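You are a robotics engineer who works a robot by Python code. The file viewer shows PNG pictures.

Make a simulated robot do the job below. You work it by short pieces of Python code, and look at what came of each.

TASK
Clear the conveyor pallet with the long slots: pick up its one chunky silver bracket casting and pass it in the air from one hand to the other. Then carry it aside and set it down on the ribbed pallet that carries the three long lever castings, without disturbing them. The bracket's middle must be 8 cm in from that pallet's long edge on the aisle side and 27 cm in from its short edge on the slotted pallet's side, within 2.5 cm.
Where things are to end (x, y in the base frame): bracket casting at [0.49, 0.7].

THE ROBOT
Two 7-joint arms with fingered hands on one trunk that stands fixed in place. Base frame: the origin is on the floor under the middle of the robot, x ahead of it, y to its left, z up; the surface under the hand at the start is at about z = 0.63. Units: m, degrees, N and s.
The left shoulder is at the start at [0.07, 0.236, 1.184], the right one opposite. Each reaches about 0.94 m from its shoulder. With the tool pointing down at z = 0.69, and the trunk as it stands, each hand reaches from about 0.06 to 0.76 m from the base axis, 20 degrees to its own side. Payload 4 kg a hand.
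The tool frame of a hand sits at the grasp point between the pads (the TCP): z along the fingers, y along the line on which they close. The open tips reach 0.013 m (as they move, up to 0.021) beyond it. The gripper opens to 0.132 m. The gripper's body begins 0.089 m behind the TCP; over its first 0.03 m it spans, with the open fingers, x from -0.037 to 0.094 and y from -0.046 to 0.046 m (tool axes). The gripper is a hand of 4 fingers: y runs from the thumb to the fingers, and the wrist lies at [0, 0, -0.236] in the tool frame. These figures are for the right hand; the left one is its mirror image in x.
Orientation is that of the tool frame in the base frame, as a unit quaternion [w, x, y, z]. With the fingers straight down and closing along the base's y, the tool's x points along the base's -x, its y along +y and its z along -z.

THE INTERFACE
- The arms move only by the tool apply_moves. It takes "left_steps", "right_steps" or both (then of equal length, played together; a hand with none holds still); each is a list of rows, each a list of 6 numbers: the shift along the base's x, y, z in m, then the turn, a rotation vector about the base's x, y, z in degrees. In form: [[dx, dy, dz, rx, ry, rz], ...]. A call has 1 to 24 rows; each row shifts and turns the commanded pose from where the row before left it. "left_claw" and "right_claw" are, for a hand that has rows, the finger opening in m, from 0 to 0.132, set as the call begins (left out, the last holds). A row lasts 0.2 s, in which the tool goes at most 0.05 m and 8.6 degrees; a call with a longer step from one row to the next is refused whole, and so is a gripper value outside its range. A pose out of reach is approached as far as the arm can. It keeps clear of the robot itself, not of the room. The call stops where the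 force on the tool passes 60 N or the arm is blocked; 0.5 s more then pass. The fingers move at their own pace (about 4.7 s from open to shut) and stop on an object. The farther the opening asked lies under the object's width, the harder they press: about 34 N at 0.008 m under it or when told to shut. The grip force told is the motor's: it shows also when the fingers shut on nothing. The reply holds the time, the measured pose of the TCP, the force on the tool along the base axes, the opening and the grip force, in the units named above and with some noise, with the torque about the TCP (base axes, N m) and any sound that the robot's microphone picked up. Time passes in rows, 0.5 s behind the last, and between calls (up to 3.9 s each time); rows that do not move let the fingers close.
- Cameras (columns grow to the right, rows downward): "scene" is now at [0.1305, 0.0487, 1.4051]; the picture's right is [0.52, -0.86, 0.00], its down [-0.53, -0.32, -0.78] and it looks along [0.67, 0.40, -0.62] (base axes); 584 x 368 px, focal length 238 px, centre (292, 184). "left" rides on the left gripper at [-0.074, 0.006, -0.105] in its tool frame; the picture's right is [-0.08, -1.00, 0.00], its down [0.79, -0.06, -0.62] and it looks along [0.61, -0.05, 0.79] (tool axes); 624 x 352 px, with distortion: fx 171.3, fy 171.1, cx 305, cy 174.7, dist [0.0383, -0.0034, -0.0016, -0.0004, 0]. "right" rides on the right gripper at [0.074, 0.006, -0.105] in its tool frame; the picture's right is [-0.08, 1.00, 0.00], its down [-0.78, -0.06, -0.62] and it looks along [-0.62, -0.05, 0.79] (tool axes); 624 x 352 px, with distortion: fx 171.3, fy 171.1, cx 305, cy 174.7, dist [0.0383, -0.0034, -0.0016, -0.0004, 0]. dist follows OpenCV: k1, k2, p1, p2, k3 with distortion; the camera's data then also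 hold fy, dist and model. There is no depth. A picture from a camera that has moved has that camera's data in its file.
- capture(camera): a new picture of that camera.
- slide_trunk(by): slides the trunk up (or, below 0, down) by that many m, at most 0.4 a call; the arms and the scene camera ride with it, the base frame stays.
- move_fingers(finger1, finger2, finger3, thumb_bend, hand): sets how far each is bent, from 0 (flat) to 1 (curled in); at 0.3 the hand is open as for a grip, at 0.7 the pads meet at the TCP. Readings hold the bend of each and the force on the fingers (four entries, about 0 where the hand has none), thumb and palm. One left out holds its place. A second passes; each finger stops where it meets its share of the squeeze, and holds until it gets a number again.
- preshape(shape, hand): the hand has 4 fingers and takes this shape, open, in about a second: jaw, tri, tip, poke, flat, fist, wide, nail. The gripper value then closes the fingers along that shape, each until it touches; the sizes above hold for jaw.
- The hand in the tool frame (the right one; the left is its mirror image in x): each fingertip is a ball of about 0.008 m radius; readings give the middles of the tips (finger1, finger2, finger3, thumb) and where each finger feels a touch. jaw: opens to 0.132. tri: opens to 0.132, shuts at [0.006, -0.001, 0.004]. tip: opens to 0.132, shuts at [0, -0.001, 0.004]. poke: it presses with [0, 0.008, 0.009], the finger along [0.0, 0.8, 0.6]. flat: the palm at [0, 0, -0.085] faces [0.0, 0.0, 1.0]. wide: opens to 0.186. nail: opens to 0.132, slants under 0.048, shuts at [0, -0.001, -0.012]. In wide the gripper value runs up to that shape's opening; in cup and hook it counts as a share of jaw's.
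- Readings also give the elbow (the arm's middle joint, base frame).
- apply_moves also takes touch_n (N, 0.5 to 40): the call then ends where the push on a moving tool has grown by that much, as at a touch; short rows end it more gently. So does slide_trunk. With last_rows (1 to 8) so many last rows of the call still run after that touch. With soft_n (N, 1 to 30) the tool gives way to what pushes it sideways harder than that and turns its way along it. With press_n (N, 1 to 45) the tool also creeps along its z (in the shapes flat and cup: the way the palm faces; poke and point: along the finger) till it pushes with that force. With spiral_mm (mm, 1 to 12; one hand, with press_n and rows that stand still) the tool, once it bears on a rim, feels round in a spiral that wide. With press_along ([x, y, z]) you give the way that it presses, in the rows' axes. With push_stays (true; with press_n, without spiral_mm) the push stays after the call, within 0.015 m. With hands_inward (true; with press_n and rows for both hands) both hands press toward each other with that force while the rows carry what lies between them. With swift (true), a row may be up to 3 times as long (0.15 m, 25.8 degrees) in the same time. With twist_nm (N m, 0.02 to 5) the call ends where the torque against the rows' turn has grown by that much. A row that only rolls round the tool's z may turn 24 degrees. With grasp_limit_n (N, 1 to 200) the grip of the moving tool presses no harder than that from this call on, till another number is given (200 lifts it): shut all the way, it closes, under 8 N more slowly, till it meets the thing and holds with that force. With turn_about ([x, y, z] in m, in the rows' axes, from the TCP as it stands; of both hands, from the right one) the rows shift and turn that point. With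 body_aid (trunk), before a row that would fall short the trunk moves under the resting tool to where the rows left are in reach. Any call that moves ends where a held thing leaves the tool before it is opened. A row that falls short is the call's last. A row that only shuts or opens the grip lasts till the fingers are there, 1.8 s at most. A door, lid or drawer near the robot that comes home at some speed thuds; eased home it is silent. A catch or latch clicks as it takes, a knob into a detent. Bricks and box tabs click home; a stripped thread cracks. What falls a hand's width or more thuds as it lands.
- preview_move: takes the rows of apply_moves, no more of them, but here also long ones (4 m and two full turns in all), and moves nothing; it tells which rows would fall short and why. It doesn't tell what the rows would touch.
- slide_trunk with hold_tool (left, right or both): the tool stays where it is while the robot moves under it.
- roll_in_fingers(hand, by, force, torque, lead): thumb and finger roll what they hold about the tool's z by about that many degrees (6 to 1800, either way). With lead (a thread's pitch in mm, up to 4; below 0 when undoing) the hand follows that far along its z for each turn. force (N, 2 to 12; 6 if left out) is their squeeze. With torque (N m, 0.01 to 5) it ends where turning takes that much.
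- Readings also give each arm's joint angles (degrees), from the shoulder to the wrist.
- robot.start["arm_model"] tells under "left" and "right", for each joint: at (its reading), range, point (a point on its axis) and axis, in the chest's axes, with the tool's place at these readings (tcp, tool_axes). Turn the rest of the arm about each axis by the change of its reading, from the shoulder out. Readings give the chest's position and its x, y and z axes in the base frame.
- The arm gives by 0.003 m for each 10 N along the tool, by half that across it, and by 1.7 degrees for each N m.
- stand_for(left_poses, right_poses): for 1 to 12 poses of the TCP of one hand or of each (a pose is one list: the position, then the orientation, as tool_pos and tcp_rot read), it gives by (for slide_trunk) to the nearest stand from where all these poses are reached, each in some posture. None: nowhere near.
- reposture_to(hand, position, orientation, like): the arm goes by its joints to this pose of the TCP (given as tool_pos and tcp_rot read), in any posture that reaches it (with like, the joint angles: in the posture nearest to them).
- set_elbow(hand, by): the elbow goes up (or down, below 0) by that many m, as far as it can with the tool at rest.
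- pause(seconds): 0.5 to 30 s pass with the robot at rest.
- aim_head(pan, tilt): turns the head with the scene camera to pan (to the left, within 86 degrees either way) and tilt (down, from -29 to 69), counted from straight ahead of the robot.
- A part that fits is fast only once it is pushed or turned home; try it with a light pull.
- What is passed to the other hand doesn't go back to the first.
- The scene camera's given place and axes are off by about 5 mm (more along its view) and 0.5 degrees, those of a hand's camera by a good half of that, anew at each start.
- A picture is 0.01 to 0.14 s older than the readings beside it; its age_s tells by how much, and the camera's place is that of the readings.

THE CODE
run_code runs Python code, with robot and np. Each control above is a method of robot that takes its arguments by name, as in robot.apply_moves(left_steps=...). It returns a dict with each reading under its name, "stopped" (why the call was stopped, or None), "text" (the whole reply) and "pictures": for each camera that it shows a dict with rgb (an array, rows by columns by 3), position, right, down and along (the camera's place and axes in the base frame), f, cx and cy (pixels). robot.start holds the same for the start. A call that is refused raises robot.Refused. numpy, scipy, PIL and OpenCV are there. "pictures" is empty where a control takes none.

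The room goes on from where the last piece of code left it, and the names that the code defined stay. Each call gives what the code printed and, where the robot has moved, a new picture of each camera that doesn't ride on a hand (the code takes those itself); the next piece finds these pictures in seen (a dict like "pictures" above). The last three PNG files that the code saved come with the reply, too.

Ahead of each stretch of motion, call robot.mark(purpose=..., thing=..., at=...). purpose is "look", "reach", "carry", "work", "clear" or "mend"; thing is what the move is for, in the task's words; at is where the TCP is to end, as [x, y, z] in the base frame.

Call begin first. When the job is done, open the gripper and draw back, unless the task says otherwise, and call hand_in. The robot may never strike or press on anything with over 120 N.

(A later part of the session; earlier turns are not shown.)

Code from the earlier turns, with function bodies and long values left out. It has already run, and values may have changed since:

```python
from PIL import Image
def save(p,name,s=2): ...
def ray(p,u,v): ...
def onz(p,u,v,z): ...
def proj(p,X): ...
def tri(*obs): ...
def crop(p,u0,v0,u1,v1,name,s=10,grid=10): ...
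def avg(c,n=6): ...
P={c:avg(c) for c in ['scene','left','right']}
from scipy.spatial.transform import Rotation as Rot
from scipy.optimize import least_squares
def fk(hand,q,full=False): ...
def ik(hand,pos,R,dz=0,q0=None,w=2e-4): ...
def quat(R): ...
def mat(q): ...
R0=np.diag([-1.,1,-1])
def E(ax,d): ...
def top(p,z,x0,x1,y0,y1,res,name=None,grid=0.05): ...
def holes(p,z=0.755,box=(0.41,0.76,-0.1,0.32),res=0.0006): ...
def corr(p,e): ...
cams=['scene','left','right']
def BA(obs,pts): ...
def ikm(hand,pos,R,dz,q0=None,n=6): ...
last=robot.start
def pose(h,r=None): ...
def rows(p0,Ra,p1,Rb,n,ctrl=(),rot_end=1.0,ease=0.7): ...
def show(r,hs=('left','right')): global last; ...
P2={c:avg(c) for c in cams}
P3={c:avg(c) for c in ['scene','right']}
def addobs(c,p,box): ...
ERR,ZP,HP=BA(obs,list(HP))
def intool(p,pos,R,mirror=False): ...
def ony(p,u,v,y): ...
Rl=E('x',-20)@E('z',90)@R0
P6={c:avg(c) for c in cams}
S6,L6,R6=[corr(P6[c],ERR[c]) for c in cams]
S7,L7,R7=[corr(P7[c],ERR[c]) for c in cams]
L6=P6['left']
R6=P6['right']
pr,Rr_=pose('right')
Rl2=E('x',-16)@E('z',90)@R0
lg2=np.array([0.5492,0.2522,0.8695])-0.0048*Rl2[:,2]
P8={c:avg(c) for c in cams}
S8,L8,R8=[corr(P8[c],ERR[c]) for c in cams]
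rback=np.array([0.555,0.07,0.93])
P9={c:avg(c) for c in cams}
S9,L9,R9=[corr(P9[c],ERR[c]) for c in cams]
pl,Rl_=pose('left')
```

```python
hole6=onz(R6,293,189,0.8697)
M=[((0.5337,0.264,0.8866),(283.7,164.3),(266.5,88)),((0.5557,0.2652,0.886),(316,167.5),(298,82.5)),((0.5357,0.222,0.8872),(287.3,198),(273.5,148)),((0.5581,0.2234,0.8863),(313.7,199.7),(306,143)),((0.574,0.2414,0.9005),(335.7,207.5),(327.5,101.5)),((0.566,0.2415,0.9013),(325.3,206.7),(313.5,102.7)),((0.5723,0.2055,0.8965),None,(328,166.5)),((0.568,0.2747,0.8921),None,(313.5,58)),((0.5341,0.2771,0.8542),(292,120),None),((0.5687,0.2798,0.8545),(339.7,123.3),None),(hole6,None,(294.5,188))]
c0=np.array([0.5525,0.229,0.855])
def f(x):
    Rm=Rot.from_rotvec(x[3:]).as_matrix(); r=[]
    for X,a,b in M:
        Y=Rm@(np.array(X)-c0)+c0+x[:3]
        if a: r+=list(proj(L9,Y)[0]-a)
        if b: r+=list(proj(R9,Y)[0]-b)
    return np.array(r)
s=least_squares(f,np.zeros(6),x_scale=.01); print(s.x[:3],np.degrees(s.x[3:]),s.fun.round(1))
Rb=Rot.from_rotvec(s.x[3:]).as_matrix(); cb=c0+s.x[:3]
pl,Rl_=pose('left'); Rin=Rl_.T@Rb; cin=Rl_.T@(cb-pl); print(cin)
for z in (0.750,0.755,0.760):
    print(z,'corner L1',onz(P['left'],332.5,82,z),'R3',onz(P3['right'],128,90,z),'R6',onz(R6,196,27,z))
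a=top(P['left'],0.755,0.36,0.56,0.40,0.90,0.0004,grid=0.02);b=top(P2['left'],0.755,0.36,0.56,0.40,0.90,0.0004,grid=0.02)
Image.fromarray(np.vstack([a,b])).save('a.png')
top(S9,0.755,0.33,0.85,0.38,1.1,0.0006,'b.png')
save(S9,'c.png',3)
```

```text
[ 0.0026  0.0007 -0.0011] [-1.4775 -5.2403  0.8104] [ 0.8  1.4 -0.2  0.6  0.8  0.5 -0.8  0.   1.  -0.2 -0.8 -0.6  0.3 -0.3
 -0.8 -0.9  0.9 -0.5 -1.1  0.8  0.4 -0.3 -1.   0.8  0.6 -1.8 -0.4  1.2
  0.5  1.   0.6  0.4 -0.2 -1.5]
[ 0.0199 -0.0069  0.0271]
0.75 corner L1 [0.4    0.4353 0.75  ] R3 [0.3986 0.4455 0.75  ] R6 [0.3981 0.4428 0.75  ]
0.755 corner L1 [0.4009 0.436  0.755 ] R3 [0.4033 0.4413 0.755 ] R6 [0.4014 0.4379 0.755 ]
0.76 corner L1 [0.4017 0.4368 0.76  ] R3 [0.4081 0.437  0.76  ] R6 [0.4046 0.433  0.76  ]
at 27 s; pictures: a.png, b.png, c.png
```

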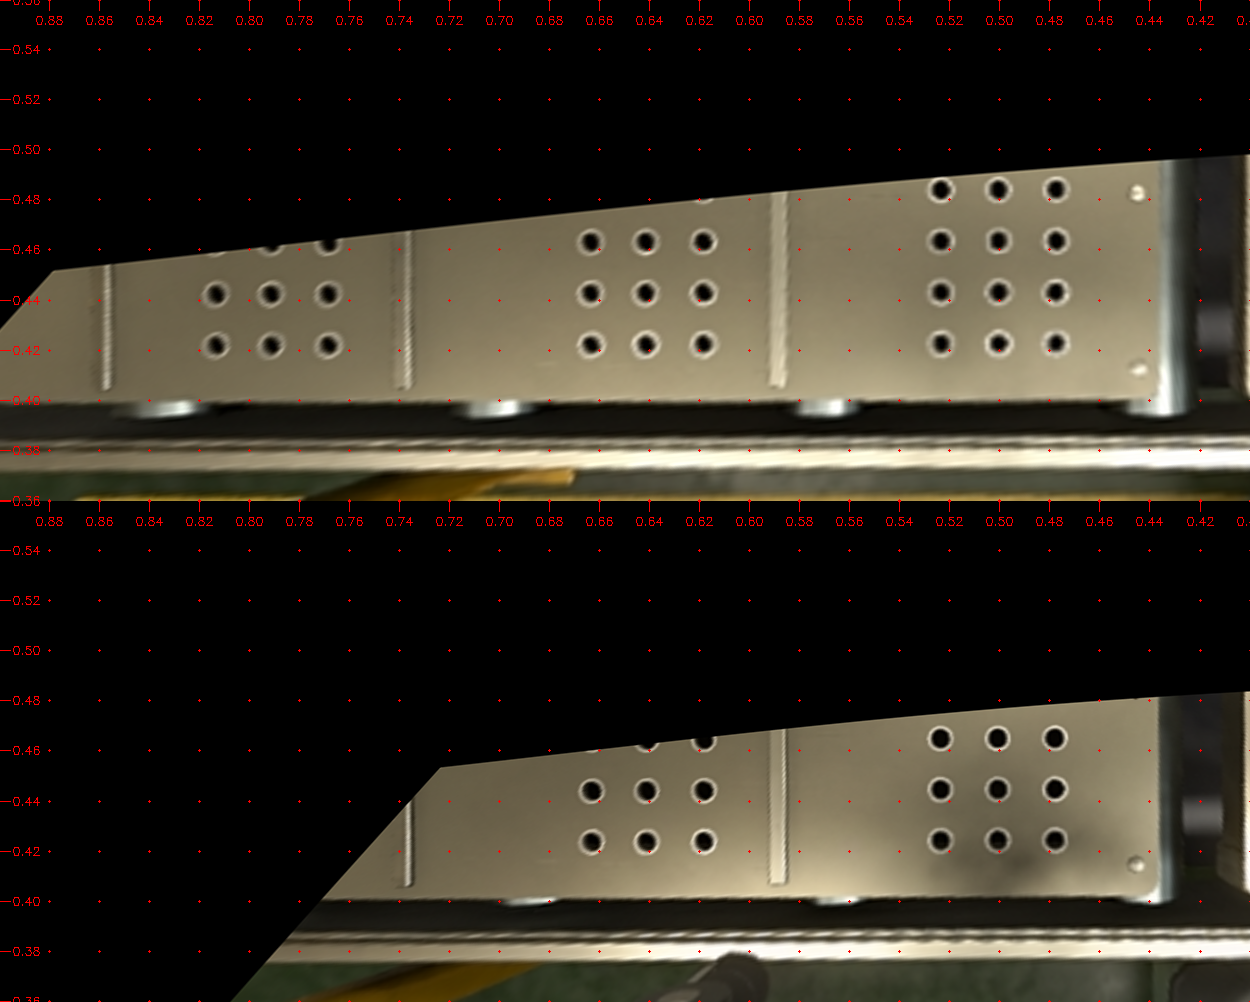

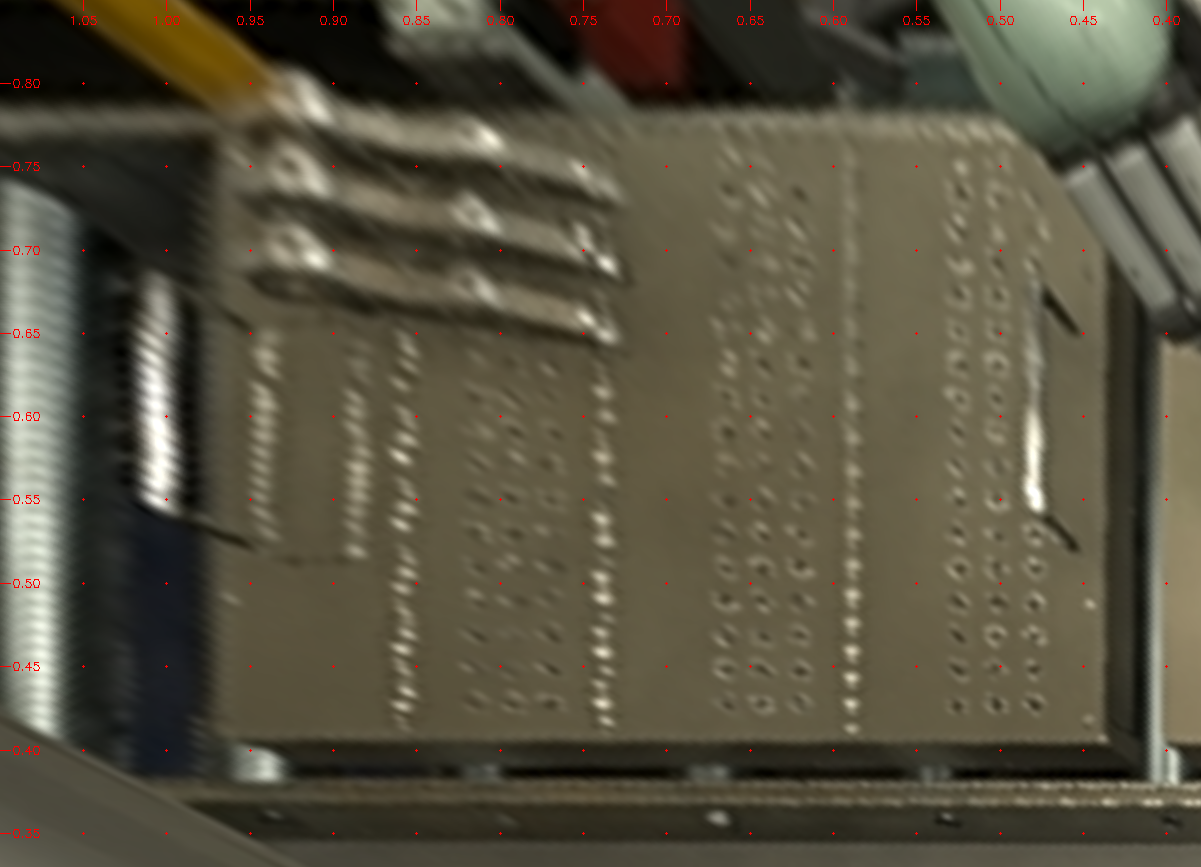

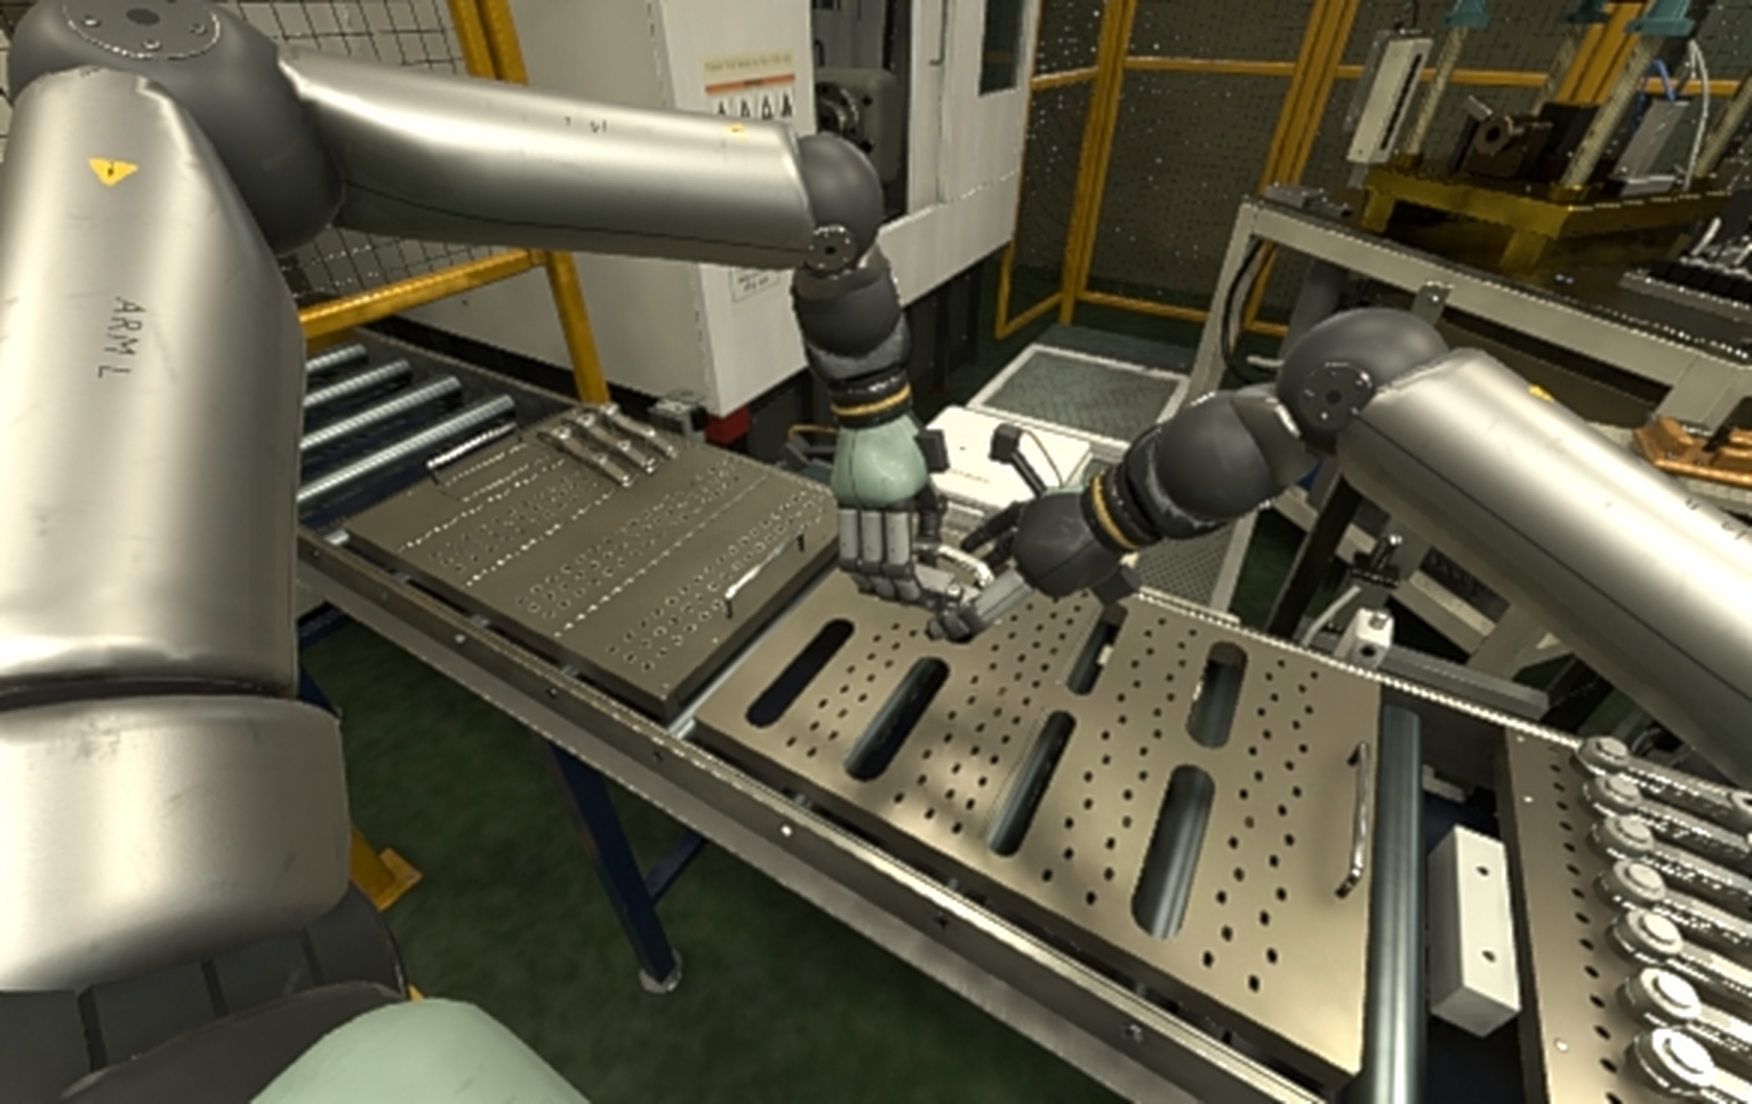

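```python
pl,Rl_=pose('left'); pr,Rr_=pose('right')
tgt=np.array([0.485,0.703,0.755])
Rp=E('z',89)@Rin.T; pp=tgt-Rp@cin; hov=pp+[0,0,0.02]
n=24
b=np.array(rows(pl,Rl_,hov,Rl_,n,ctrl=[[0.548,0.45,0.885],[pp[0],pp[1],0.89]]))
b[3:,3:]=np.array(rows(pl,Rl_,pl,Rp,n-3,rot_end=0.92))[:,3:]
a=rows(pr,Rr_,np.array([0.575,0.08,0.91]),E('z',8)@Rr_,12,ctrl=[pr+[0,-0.06,0.02]])+[[0]*6]*12
b=b.tolist()
pv=robot.preview_move(right_steps=a,left_steps=b)['text']; print(pv,pp,Rp[:,2])
pv2=robot.preview_move(right_steps=a,left_steps=b[:-1]+[(np.array(b[-1])+[0,0,-0.025,0,0,0]).tolist()])['text']; print(pv2)
if pv.startswith('every row') and pv2.startswith('every row'):
    robot.mark(purpose='carry',thing='bracket casting',at=pp.tolist())
    show(robot.apply_moves(right_steps=a,left_steps=b))
    P10={c:avg(c) for c in cams}
    S10,L10,R10=[corr(P10[c],ERR[c]) for c in cams]
    crop(L10,230,90,400,250,'a.png',7); save(L10,'left.png'); crop(S10,90,90,290,250,'c.png',6)
```

```text
every row is in reach
left fingertips at the last pose, as now bent (base frame): [[0.437, 0.681, 0.788], [0.459, 0.676, 0.793], [0.482, 0.677, 0.799], [0.46, 0.718, 0.792]]
right fingertips at the last pose, as now bent (base frame): [[0.615, 0.105, 0.921], [0.617, 0.088, 0.906], [0.677, 0.067, 0.904], [0.525, 0.074, 0.907]] [0.4589 0.6989 0.7769] [ 0.2445 -0.0991 -0.9646]
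every row is in reach
left fingertips at the last pose, as now bent (base frame): [[0.437, 0.681, 0.763], [0.459, 0.676, 0.768], [0.482, 0.677, 0.774], [0.46, 0.718, 0.767]]
right fingertips at the last pose, as now bent (base frame): [[0.615, 0.105, 0.921], [0.617, 0.088, 0.906], [0.677, 0.067, 0.904], [0.525, 0.074, 0.907]]
t 33.0 stopped None
left {'tool_pos': [0.4594, 0.6971, 0.7972], 'tcp_rot': [0.049, 0.991, -0.008, 0.123], 'contact_force': [-0.4, -0.2, -1.6], 'moment': [0.01, 0.03, -0.02], 'gripper_width': 0.0248, 'finger_force': 20.0, 'shape': 'jaw', 'bend': [0.66, 0.62, 0.63, 0.62], 'finger forces': [4.0, 8.6, 7.9, 0.0, 18.1, 0.1], 'fingertips': [[-0.0228, 0.0168, 0.0041], [0.0001, 0.0207, 0.0048], [0.023, 0.0197, 0.0048], [0.0002, -0.0219, 0.0025]], 'touch': [[-0.0246, 0.0143, 0.0108], [-0.0001, 0.0139, 0.0047], [0.023, 0.0141, 0.0043], [0.0014, -0.0236, -0.0168]], 'joint angles': [-21.5, 105.3, 7.3, 68.3, -67.7, 27.6, -12.0], 'elbow': [0.1346, 0.5742, 1.1308]}
right {'tool_pos': [0.5726, 0.0773, 0.9111], 'tcp_rot': [-0.263, 0.616, 0.706, 0.229], 'contact_force': [0.7, -0.4, -0.2], 'moment': [0.0, 0.03, 0.02], 'gripper_width': 0.0746, 'finger_force': 0.1, 'shape': 'tri', 'bend': [0.47, 0.48, 0.01, 0.47], 'finger forces': [0.0, 0.0, 0.1, 0.1, 0.1, 0.0], 'fingertips': [[0.0228, 0.0455, 0.0049], [-0.0006, 0.0453, 0.0046], [-0.0235, 0.1024, -0.0118], [0.0005, -0.0472, 0.0036]], 'joint angles': [92.7, 21.0, -74.7, 80.3, -72.2, 23.5, 149.2], 'elbow': [0.4044, -0.3316, 1.0745]}
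{"left joints allow a turn about the tool's z of": [250.0, -190.0], "right joints allow a turn about the tool's z of": [20.0, -360.0]}
at 33 s; pictures: scene, a.png, left.png, c.png
```

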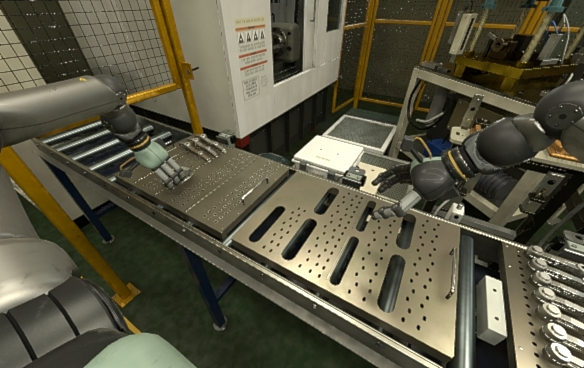

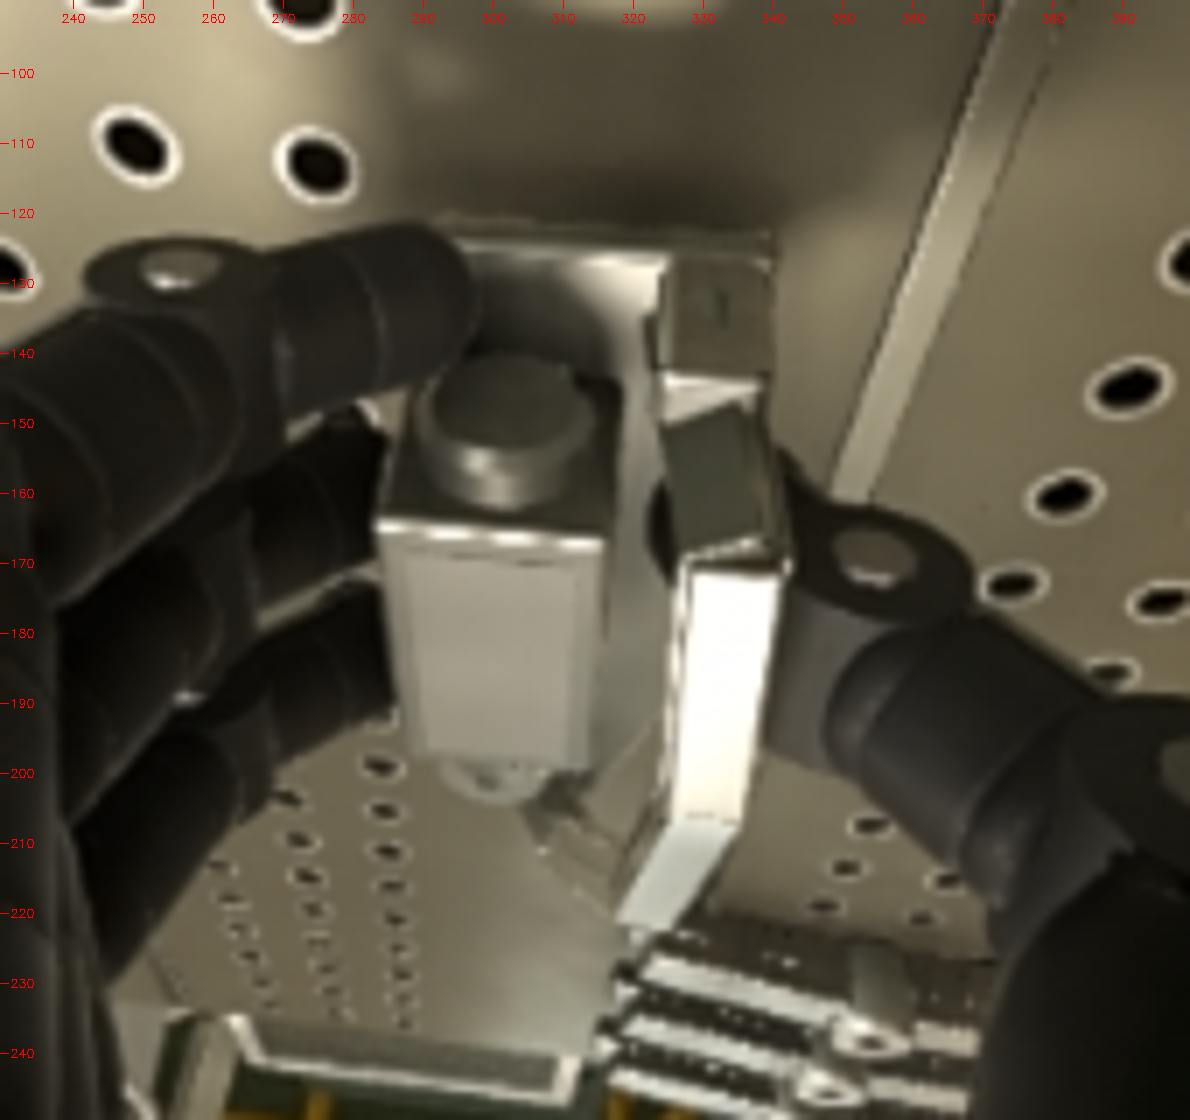

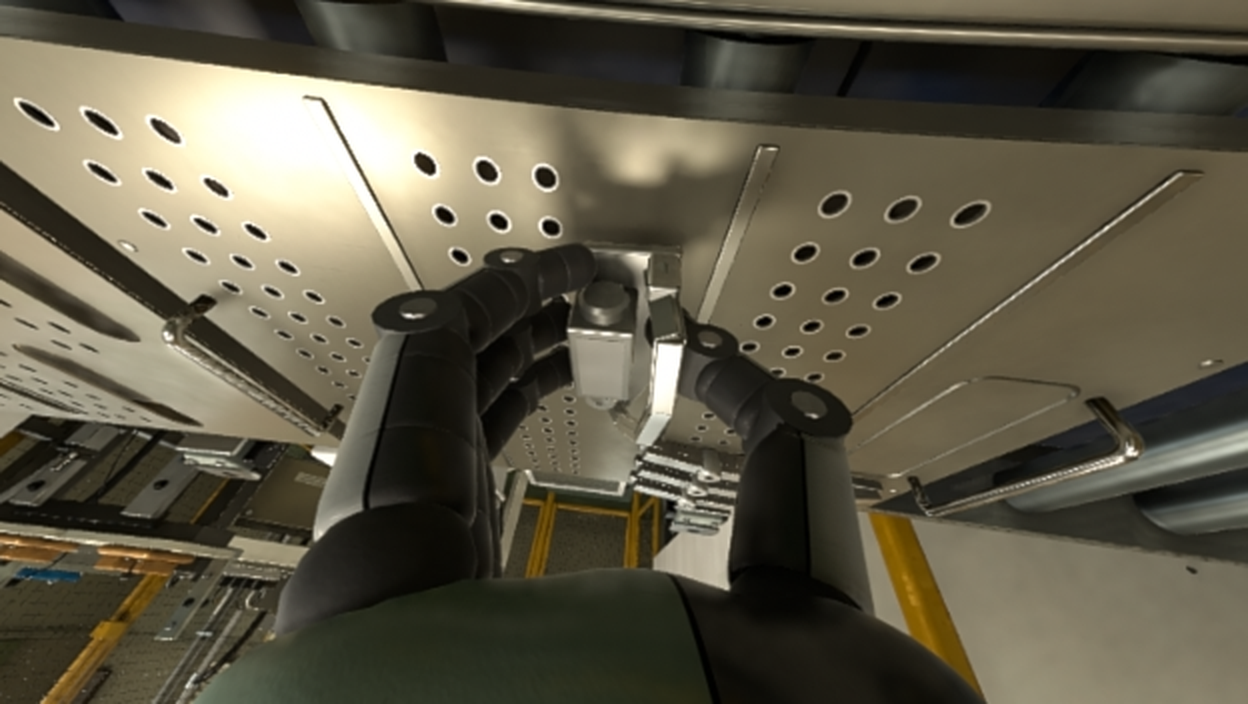

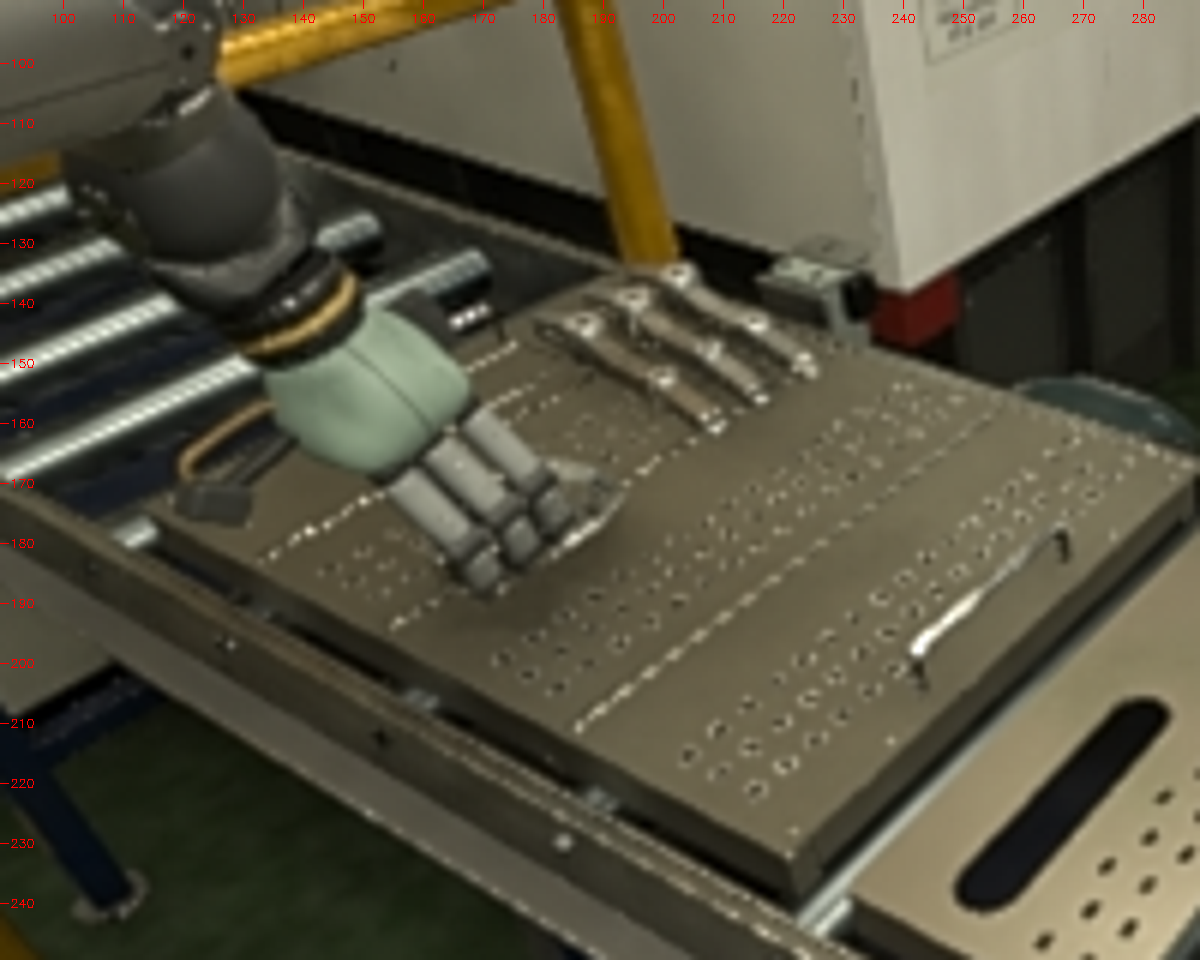

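```python
dzs=[.004,.005,.004,.003,.002,.0015,.001,.001,.001,.001,.001,.001,.001]
b=[[0,0.0005 if i<3 else 0,-d,0,0,0] for i,d in enumerate(dzs)]
show(robot.apply_moves(left_steps=b,touch_n=2.5),['left'])
pl,Rl_=pose('left'); print('bracket foot',pl+Rl_@cin)
L11=avg('left'); crop(L11,230,90,400,250,'a.png',7)
```

```text
t 35.4 stopped stopped in row 10 (left hand): the force on the tool changed by as much as was asked; the commanded pose now lies on the row's line, as far along as the tool got
left {'tool_pos': [0.4584, 0.699, 0.7754], 'tcp_rot': [0.049, 0.991, -0.008, 0.123], 'contact_force': [-0.4, 0.5, -0.1], 'moment': [-0.01, 0.09, 0.02], 'gripper_width': 0.0243, 'finger_force': 20.1, 'shape': 'jaw', 'bend': [0.66, 0.62, 0.63, 0.62], 'finger forces': [5.0, 8.9, 7.7, 0.1, 17.8, 0.0], 'fingertips': [[-0.023, 0.0148, 0.0057], [0.0001, 0.0207, 0.0048], [0.023, 0.0197, 0.0048], [0.0002, -0.0219, 0.0025]], 'touch': [[-0.0241, 0.0139, 0.0114], [0.0003, 0.0153, 0.0036], [0.0229, 0.014, 0.0038], [0.0052, -0.0241, 0.0134]], 'joint angles': [-24.3, 104.4, 7.4, 68.2, -64.9, 27.4, -11.6], 'elbow': [0.1396, 0.572, 1.1214]}
{"left joints allow a turn about the tool's z of": [250.0, -190.0], 'stopped in row 10 (left hand)': "the force on the tool changed by as much as was asked; the commanded pose now lies on the row's line, as far along as the tool got"}
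bracket foot [0.4845 0.7031 0.7535]
at 35 s; pictures: scene, a.png
```

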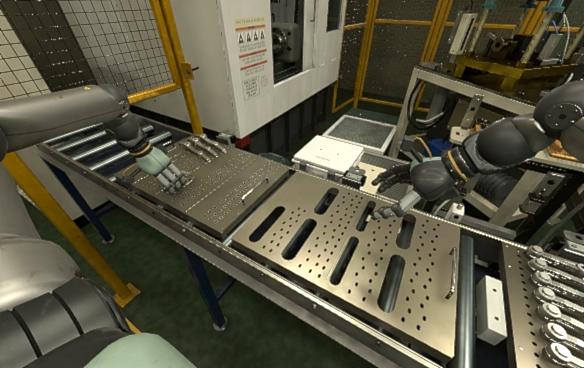

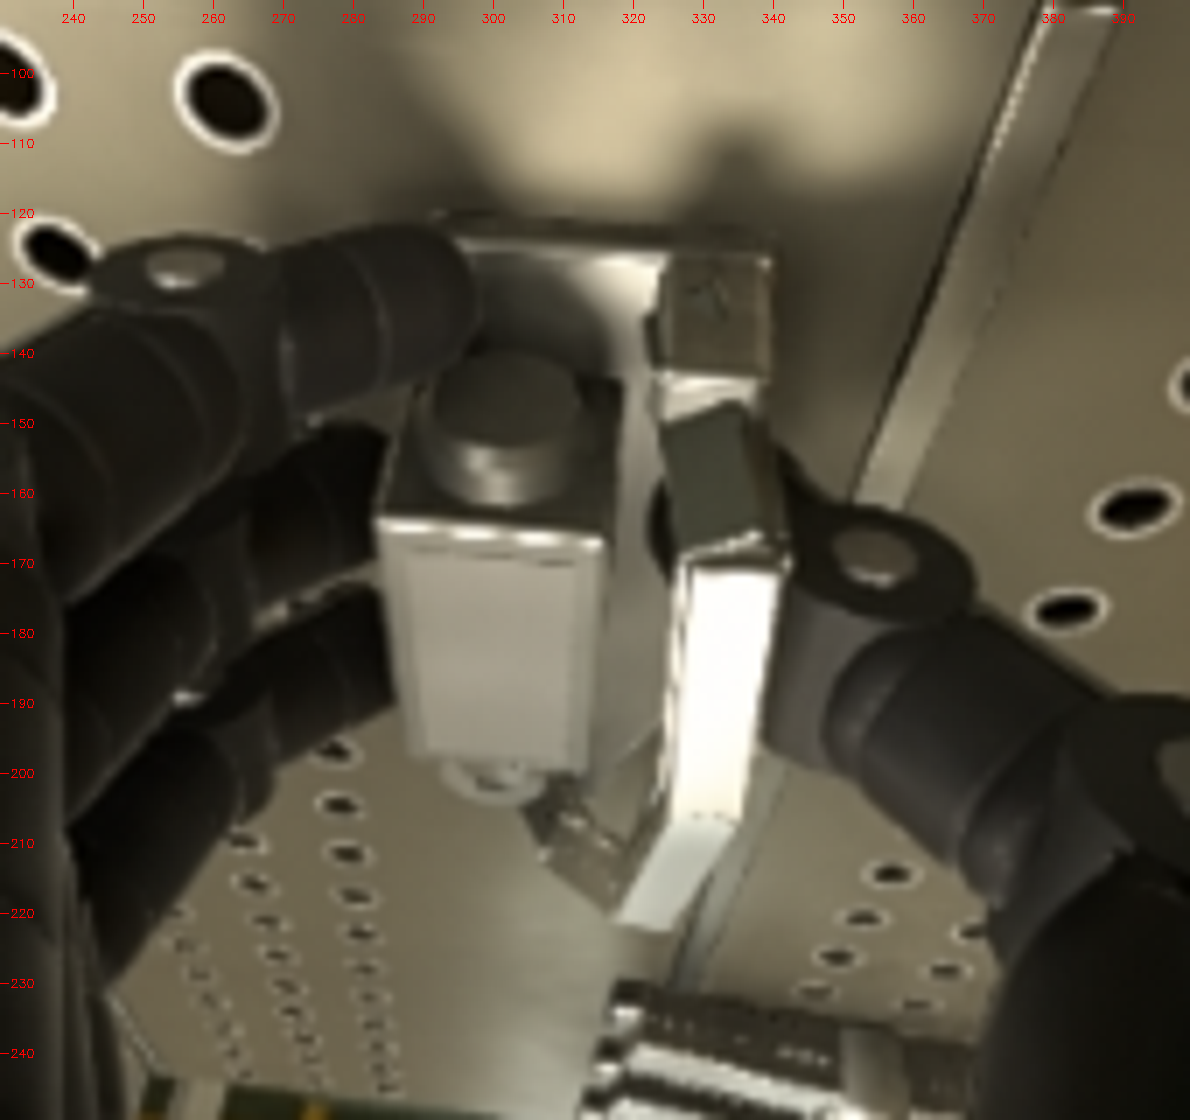

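```python
pl,Rl_=pose('left')
up=np.array([0.425,0.685,0.92])
robot.mark(purpose='clear',thing='bracket casting',at=up.tolist())
r=robot.apply_moves(left_steps=[[0]*6],left_claw=0.078); show(r,['left'])
L12=avg('left'); crop(L12,200,70,430,250,'a.png',5)
if max(r['left_finger forces'])<0.5 and r['left_gripper_width']>0.07:
    show(robot.apply_moves(left_steps=rows(pl,Rl_,up,Rl_,10,ctrl=[pl+[-0.005,0.003,0.085]]),left_claw=0.11))
    P13={c:avg(c) for c in cams}
    S13,L13,R13=[corr(P13[c],ERR[c]) for c in cams]
    save(L13,'left.png'); crop(S13,130,110,270,240,'c.png',8)
```

```text
t 37.2 stopped None
left {'tool_pos': [0.4586, 0.699, 0.7756], 'tcp_rot': [0.049, 0.991, -0.008, 0.124], 'contact_force': [0.4, 0.4, 0.5], 'mean force': [-0.03, 0.06, -0.27], 'moment': [0.05, 0.0, 0.02], 'gripper_width': 0.0762, 'finger_force': 0.0, 'shape': 'jaw', 'bend': [0.47, 0.46, 0.47, 0.48], 'finger forces': [0.0, 0.1, 0.1, 0.0, 0.0, 0.1], 'fingertips': [[-0.0232, 0.0474, 0.0053], [-0.0009, 0.0471, 0.004], [0.0231, 0.0465, 0.0047], [-0.001, -0.048, 0.0031]], 'joint angles': [-24.1, 104.3, 7.4, 68.2, -64.9, 27.3, -11.6], 'elbow': [0.1352, 0.5717, 1.1201]}
{"left joints allow a turn about the tool's z of": [250.0, -190.0]}
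t 39.7 stopped None
left {'tool_pos': [0.4232, 0.683, 0.9217], 'tcp_rot': [0.049, 0.991, -0.008, 0.124], 'contact_force': [0.2, 0.1, 0.4], 'moment': [-0.02, 0.01, 0.01], 'gripper_width': 0.1083, 'finger_force': 0.2, 'shape': 'jaw', 'bend': [0.37, 0.37, 0.37, 0.38], 'finger forces': [0.1, 0.0, 0.1, 0.0, 0.0, 0.0], 'fingertips': [[-0.0231, 0.0617, 0.0055], [0.0002, 0.0615, 0.006], [0.0233, 0.0622, 0.0058], [0.0001, -0.0648, 0.0051]], 'joint angles': [0.6, 118.8, -12.7, 74.9, -71.1, 39.6, -9.6], 'elbow': [0.0997, 0.5437, 1.2143]}
right {'tool_pos': [0.5725, 0.0772, 0.9111], 'tcp_rot': [-0.263, 0.616, 0.706, 0.229], 'contact_force': [0.5, 0.0, 0.1], 'moment': [-0.01, -0.02, -0.04], 'gripper_width': 0.0746, 'finger_force': 0.1, 'shape': 'tri', 'bend': [0.47, 0.48, 0.01, 0.47], 'finger forces': [0.0, 0.1, 0.0, 0.0, 0.0, 0.1], 'fingertips': [[0.0228, 0.0455, 0.0049], [-0.0006, 0.0453, 0.0046], [-0.0235, 0.1024, -0.0118], [0.0005, -0.0472, 0.0036]], 'joint angles': [92.6, 20.9, -74.7, 80.2, -72.1, 23.5, 149.2], 'elbow': [0.4051, -0.3316, 1.0781]}
{"left joints allow a turn about the tool's z of": [220.0, -180.0]}
at 40 s; pictures: scene, a.png, left.png, c.png
```

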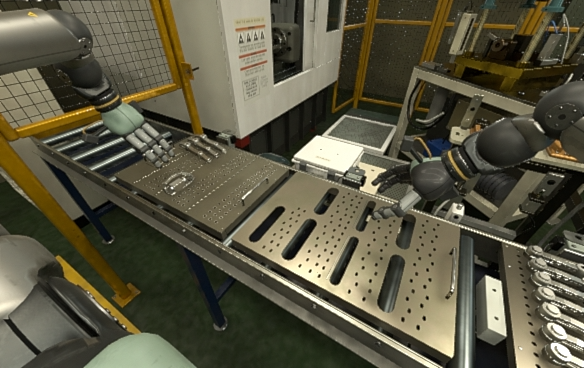

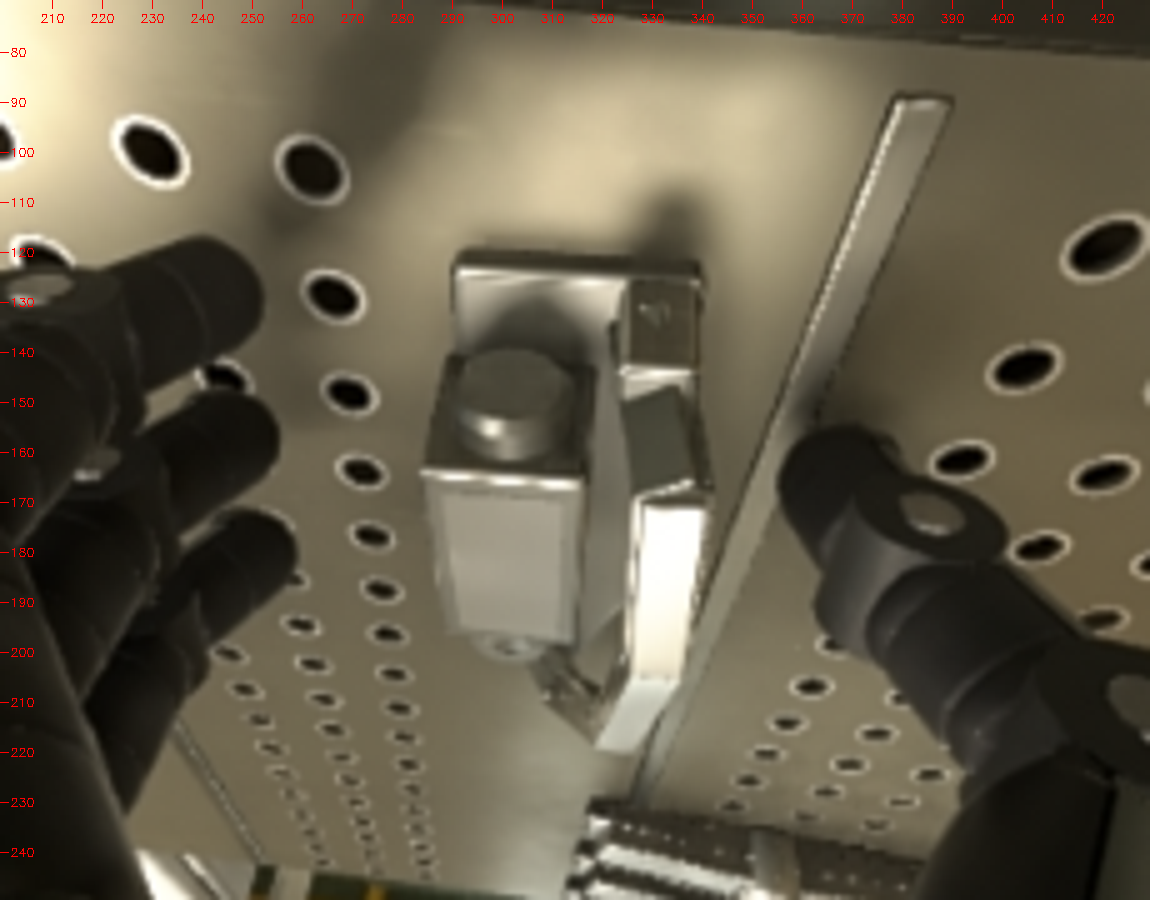

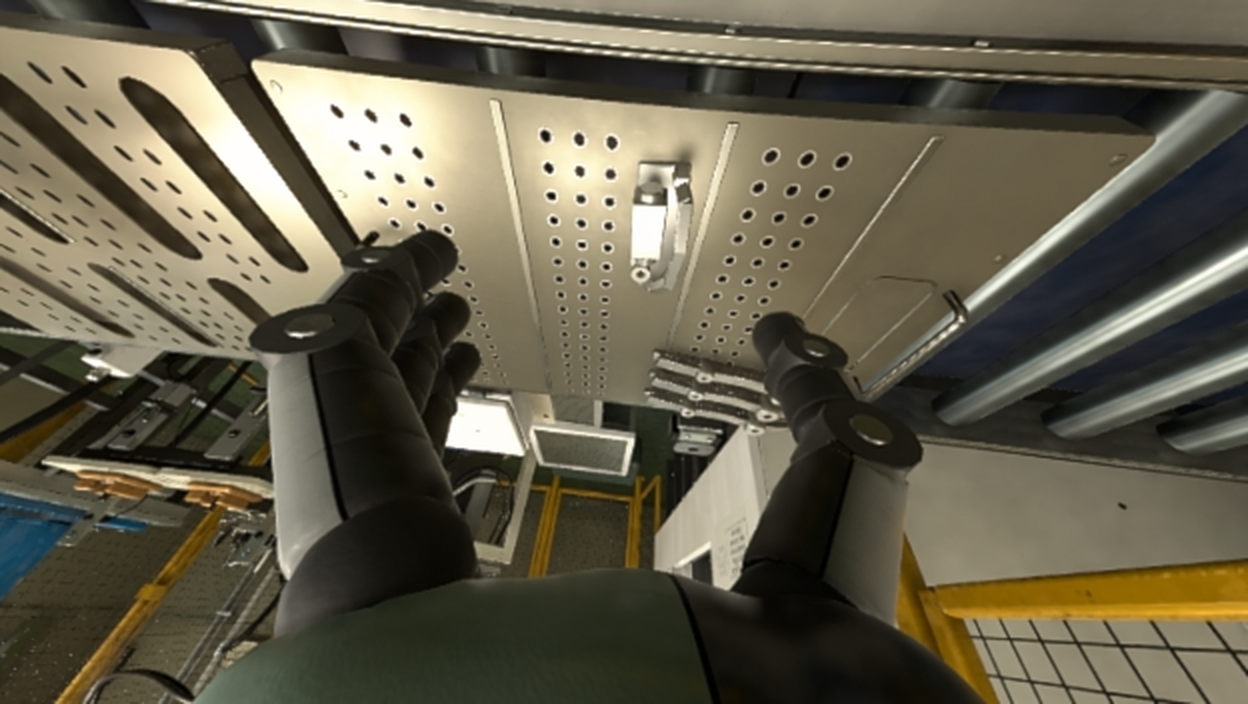

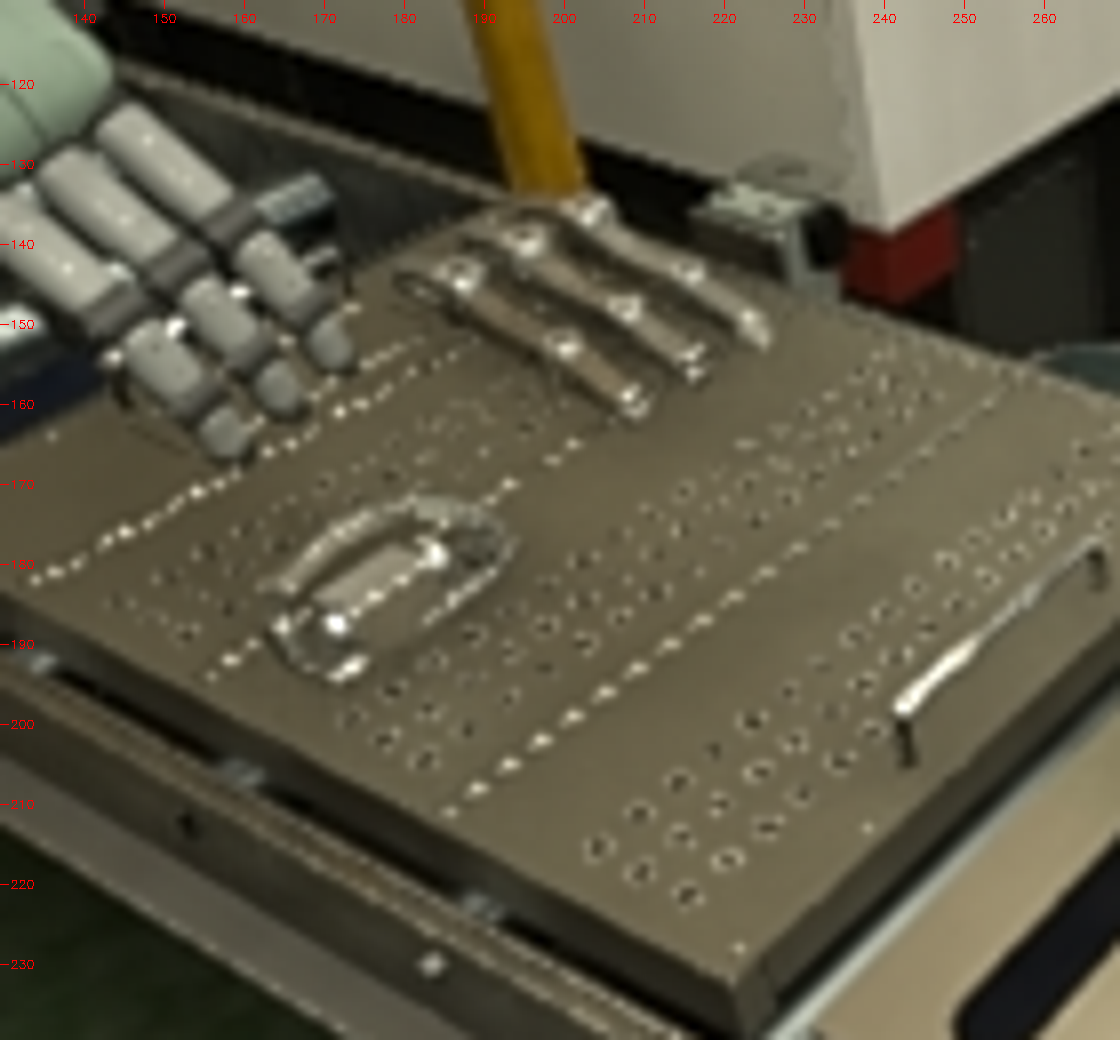

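```python
top(L13,0.755,0.37,0.60,0.41,0.80,0.0003,'a.png',grid=0.02)
corner=onz(L13,125,29,0.755); edge=onz(L13,335,53,0.755)
e1=onz(L13,320,81,0.755);e2=onz(L13,345,82.5,0.755);h=onz(L13,320.3,137,0.7697)
print(corner,edge,e1,e2,h)
midx=((e1[0]+e2[0])/2+h[0]+0.018)/2; midy=(e1[1]+e2[1])/2+0.002
print('middle',midx,midy,'from edges',midx-edge[0],midy-corner[1])
Image.fromarray(np.hstack([S6['rgb'][125:170,175:235],S13['rgb'][125:170,175:235]])).resize((1200,450),Image.BICUBIC).save('b.png')
```

```text
[0.4018 0.4412 0.755 ] [0.4013 0.7002 0.755 ] [0.4346 0.6858 0.755 ] [0.4335 0.7201 0.755 ] [0.5188 0.6971 0.7697]
middle 0.4853884930304044 0.7049557825882746 from edges 0.08409671714304012 0.26370683921416266
at 40 s; pictures: a.png, b.png
```

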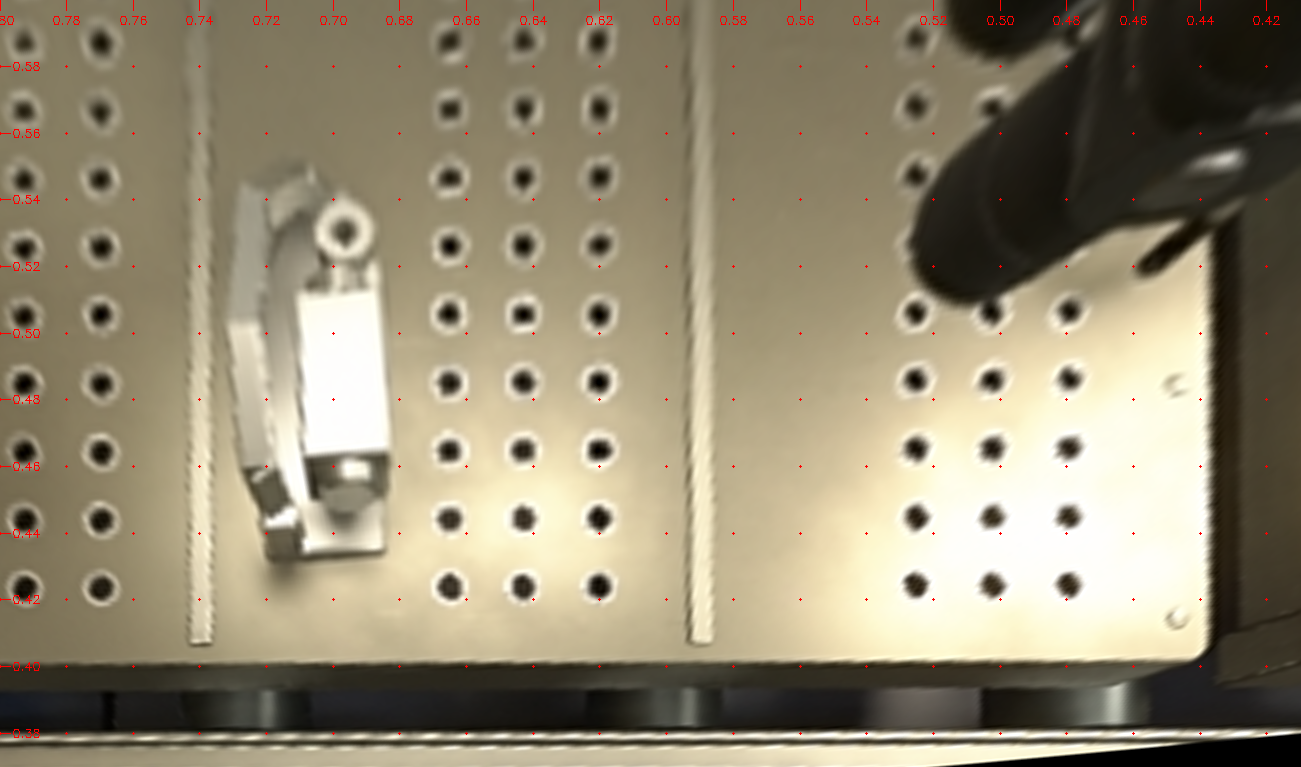

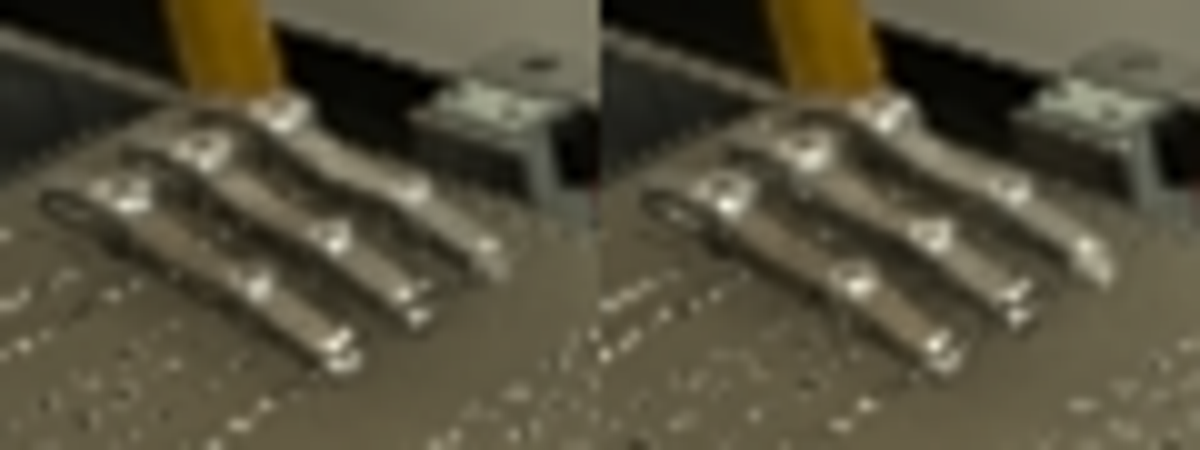

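Request:
hand_in()

```text
Handed in.
```

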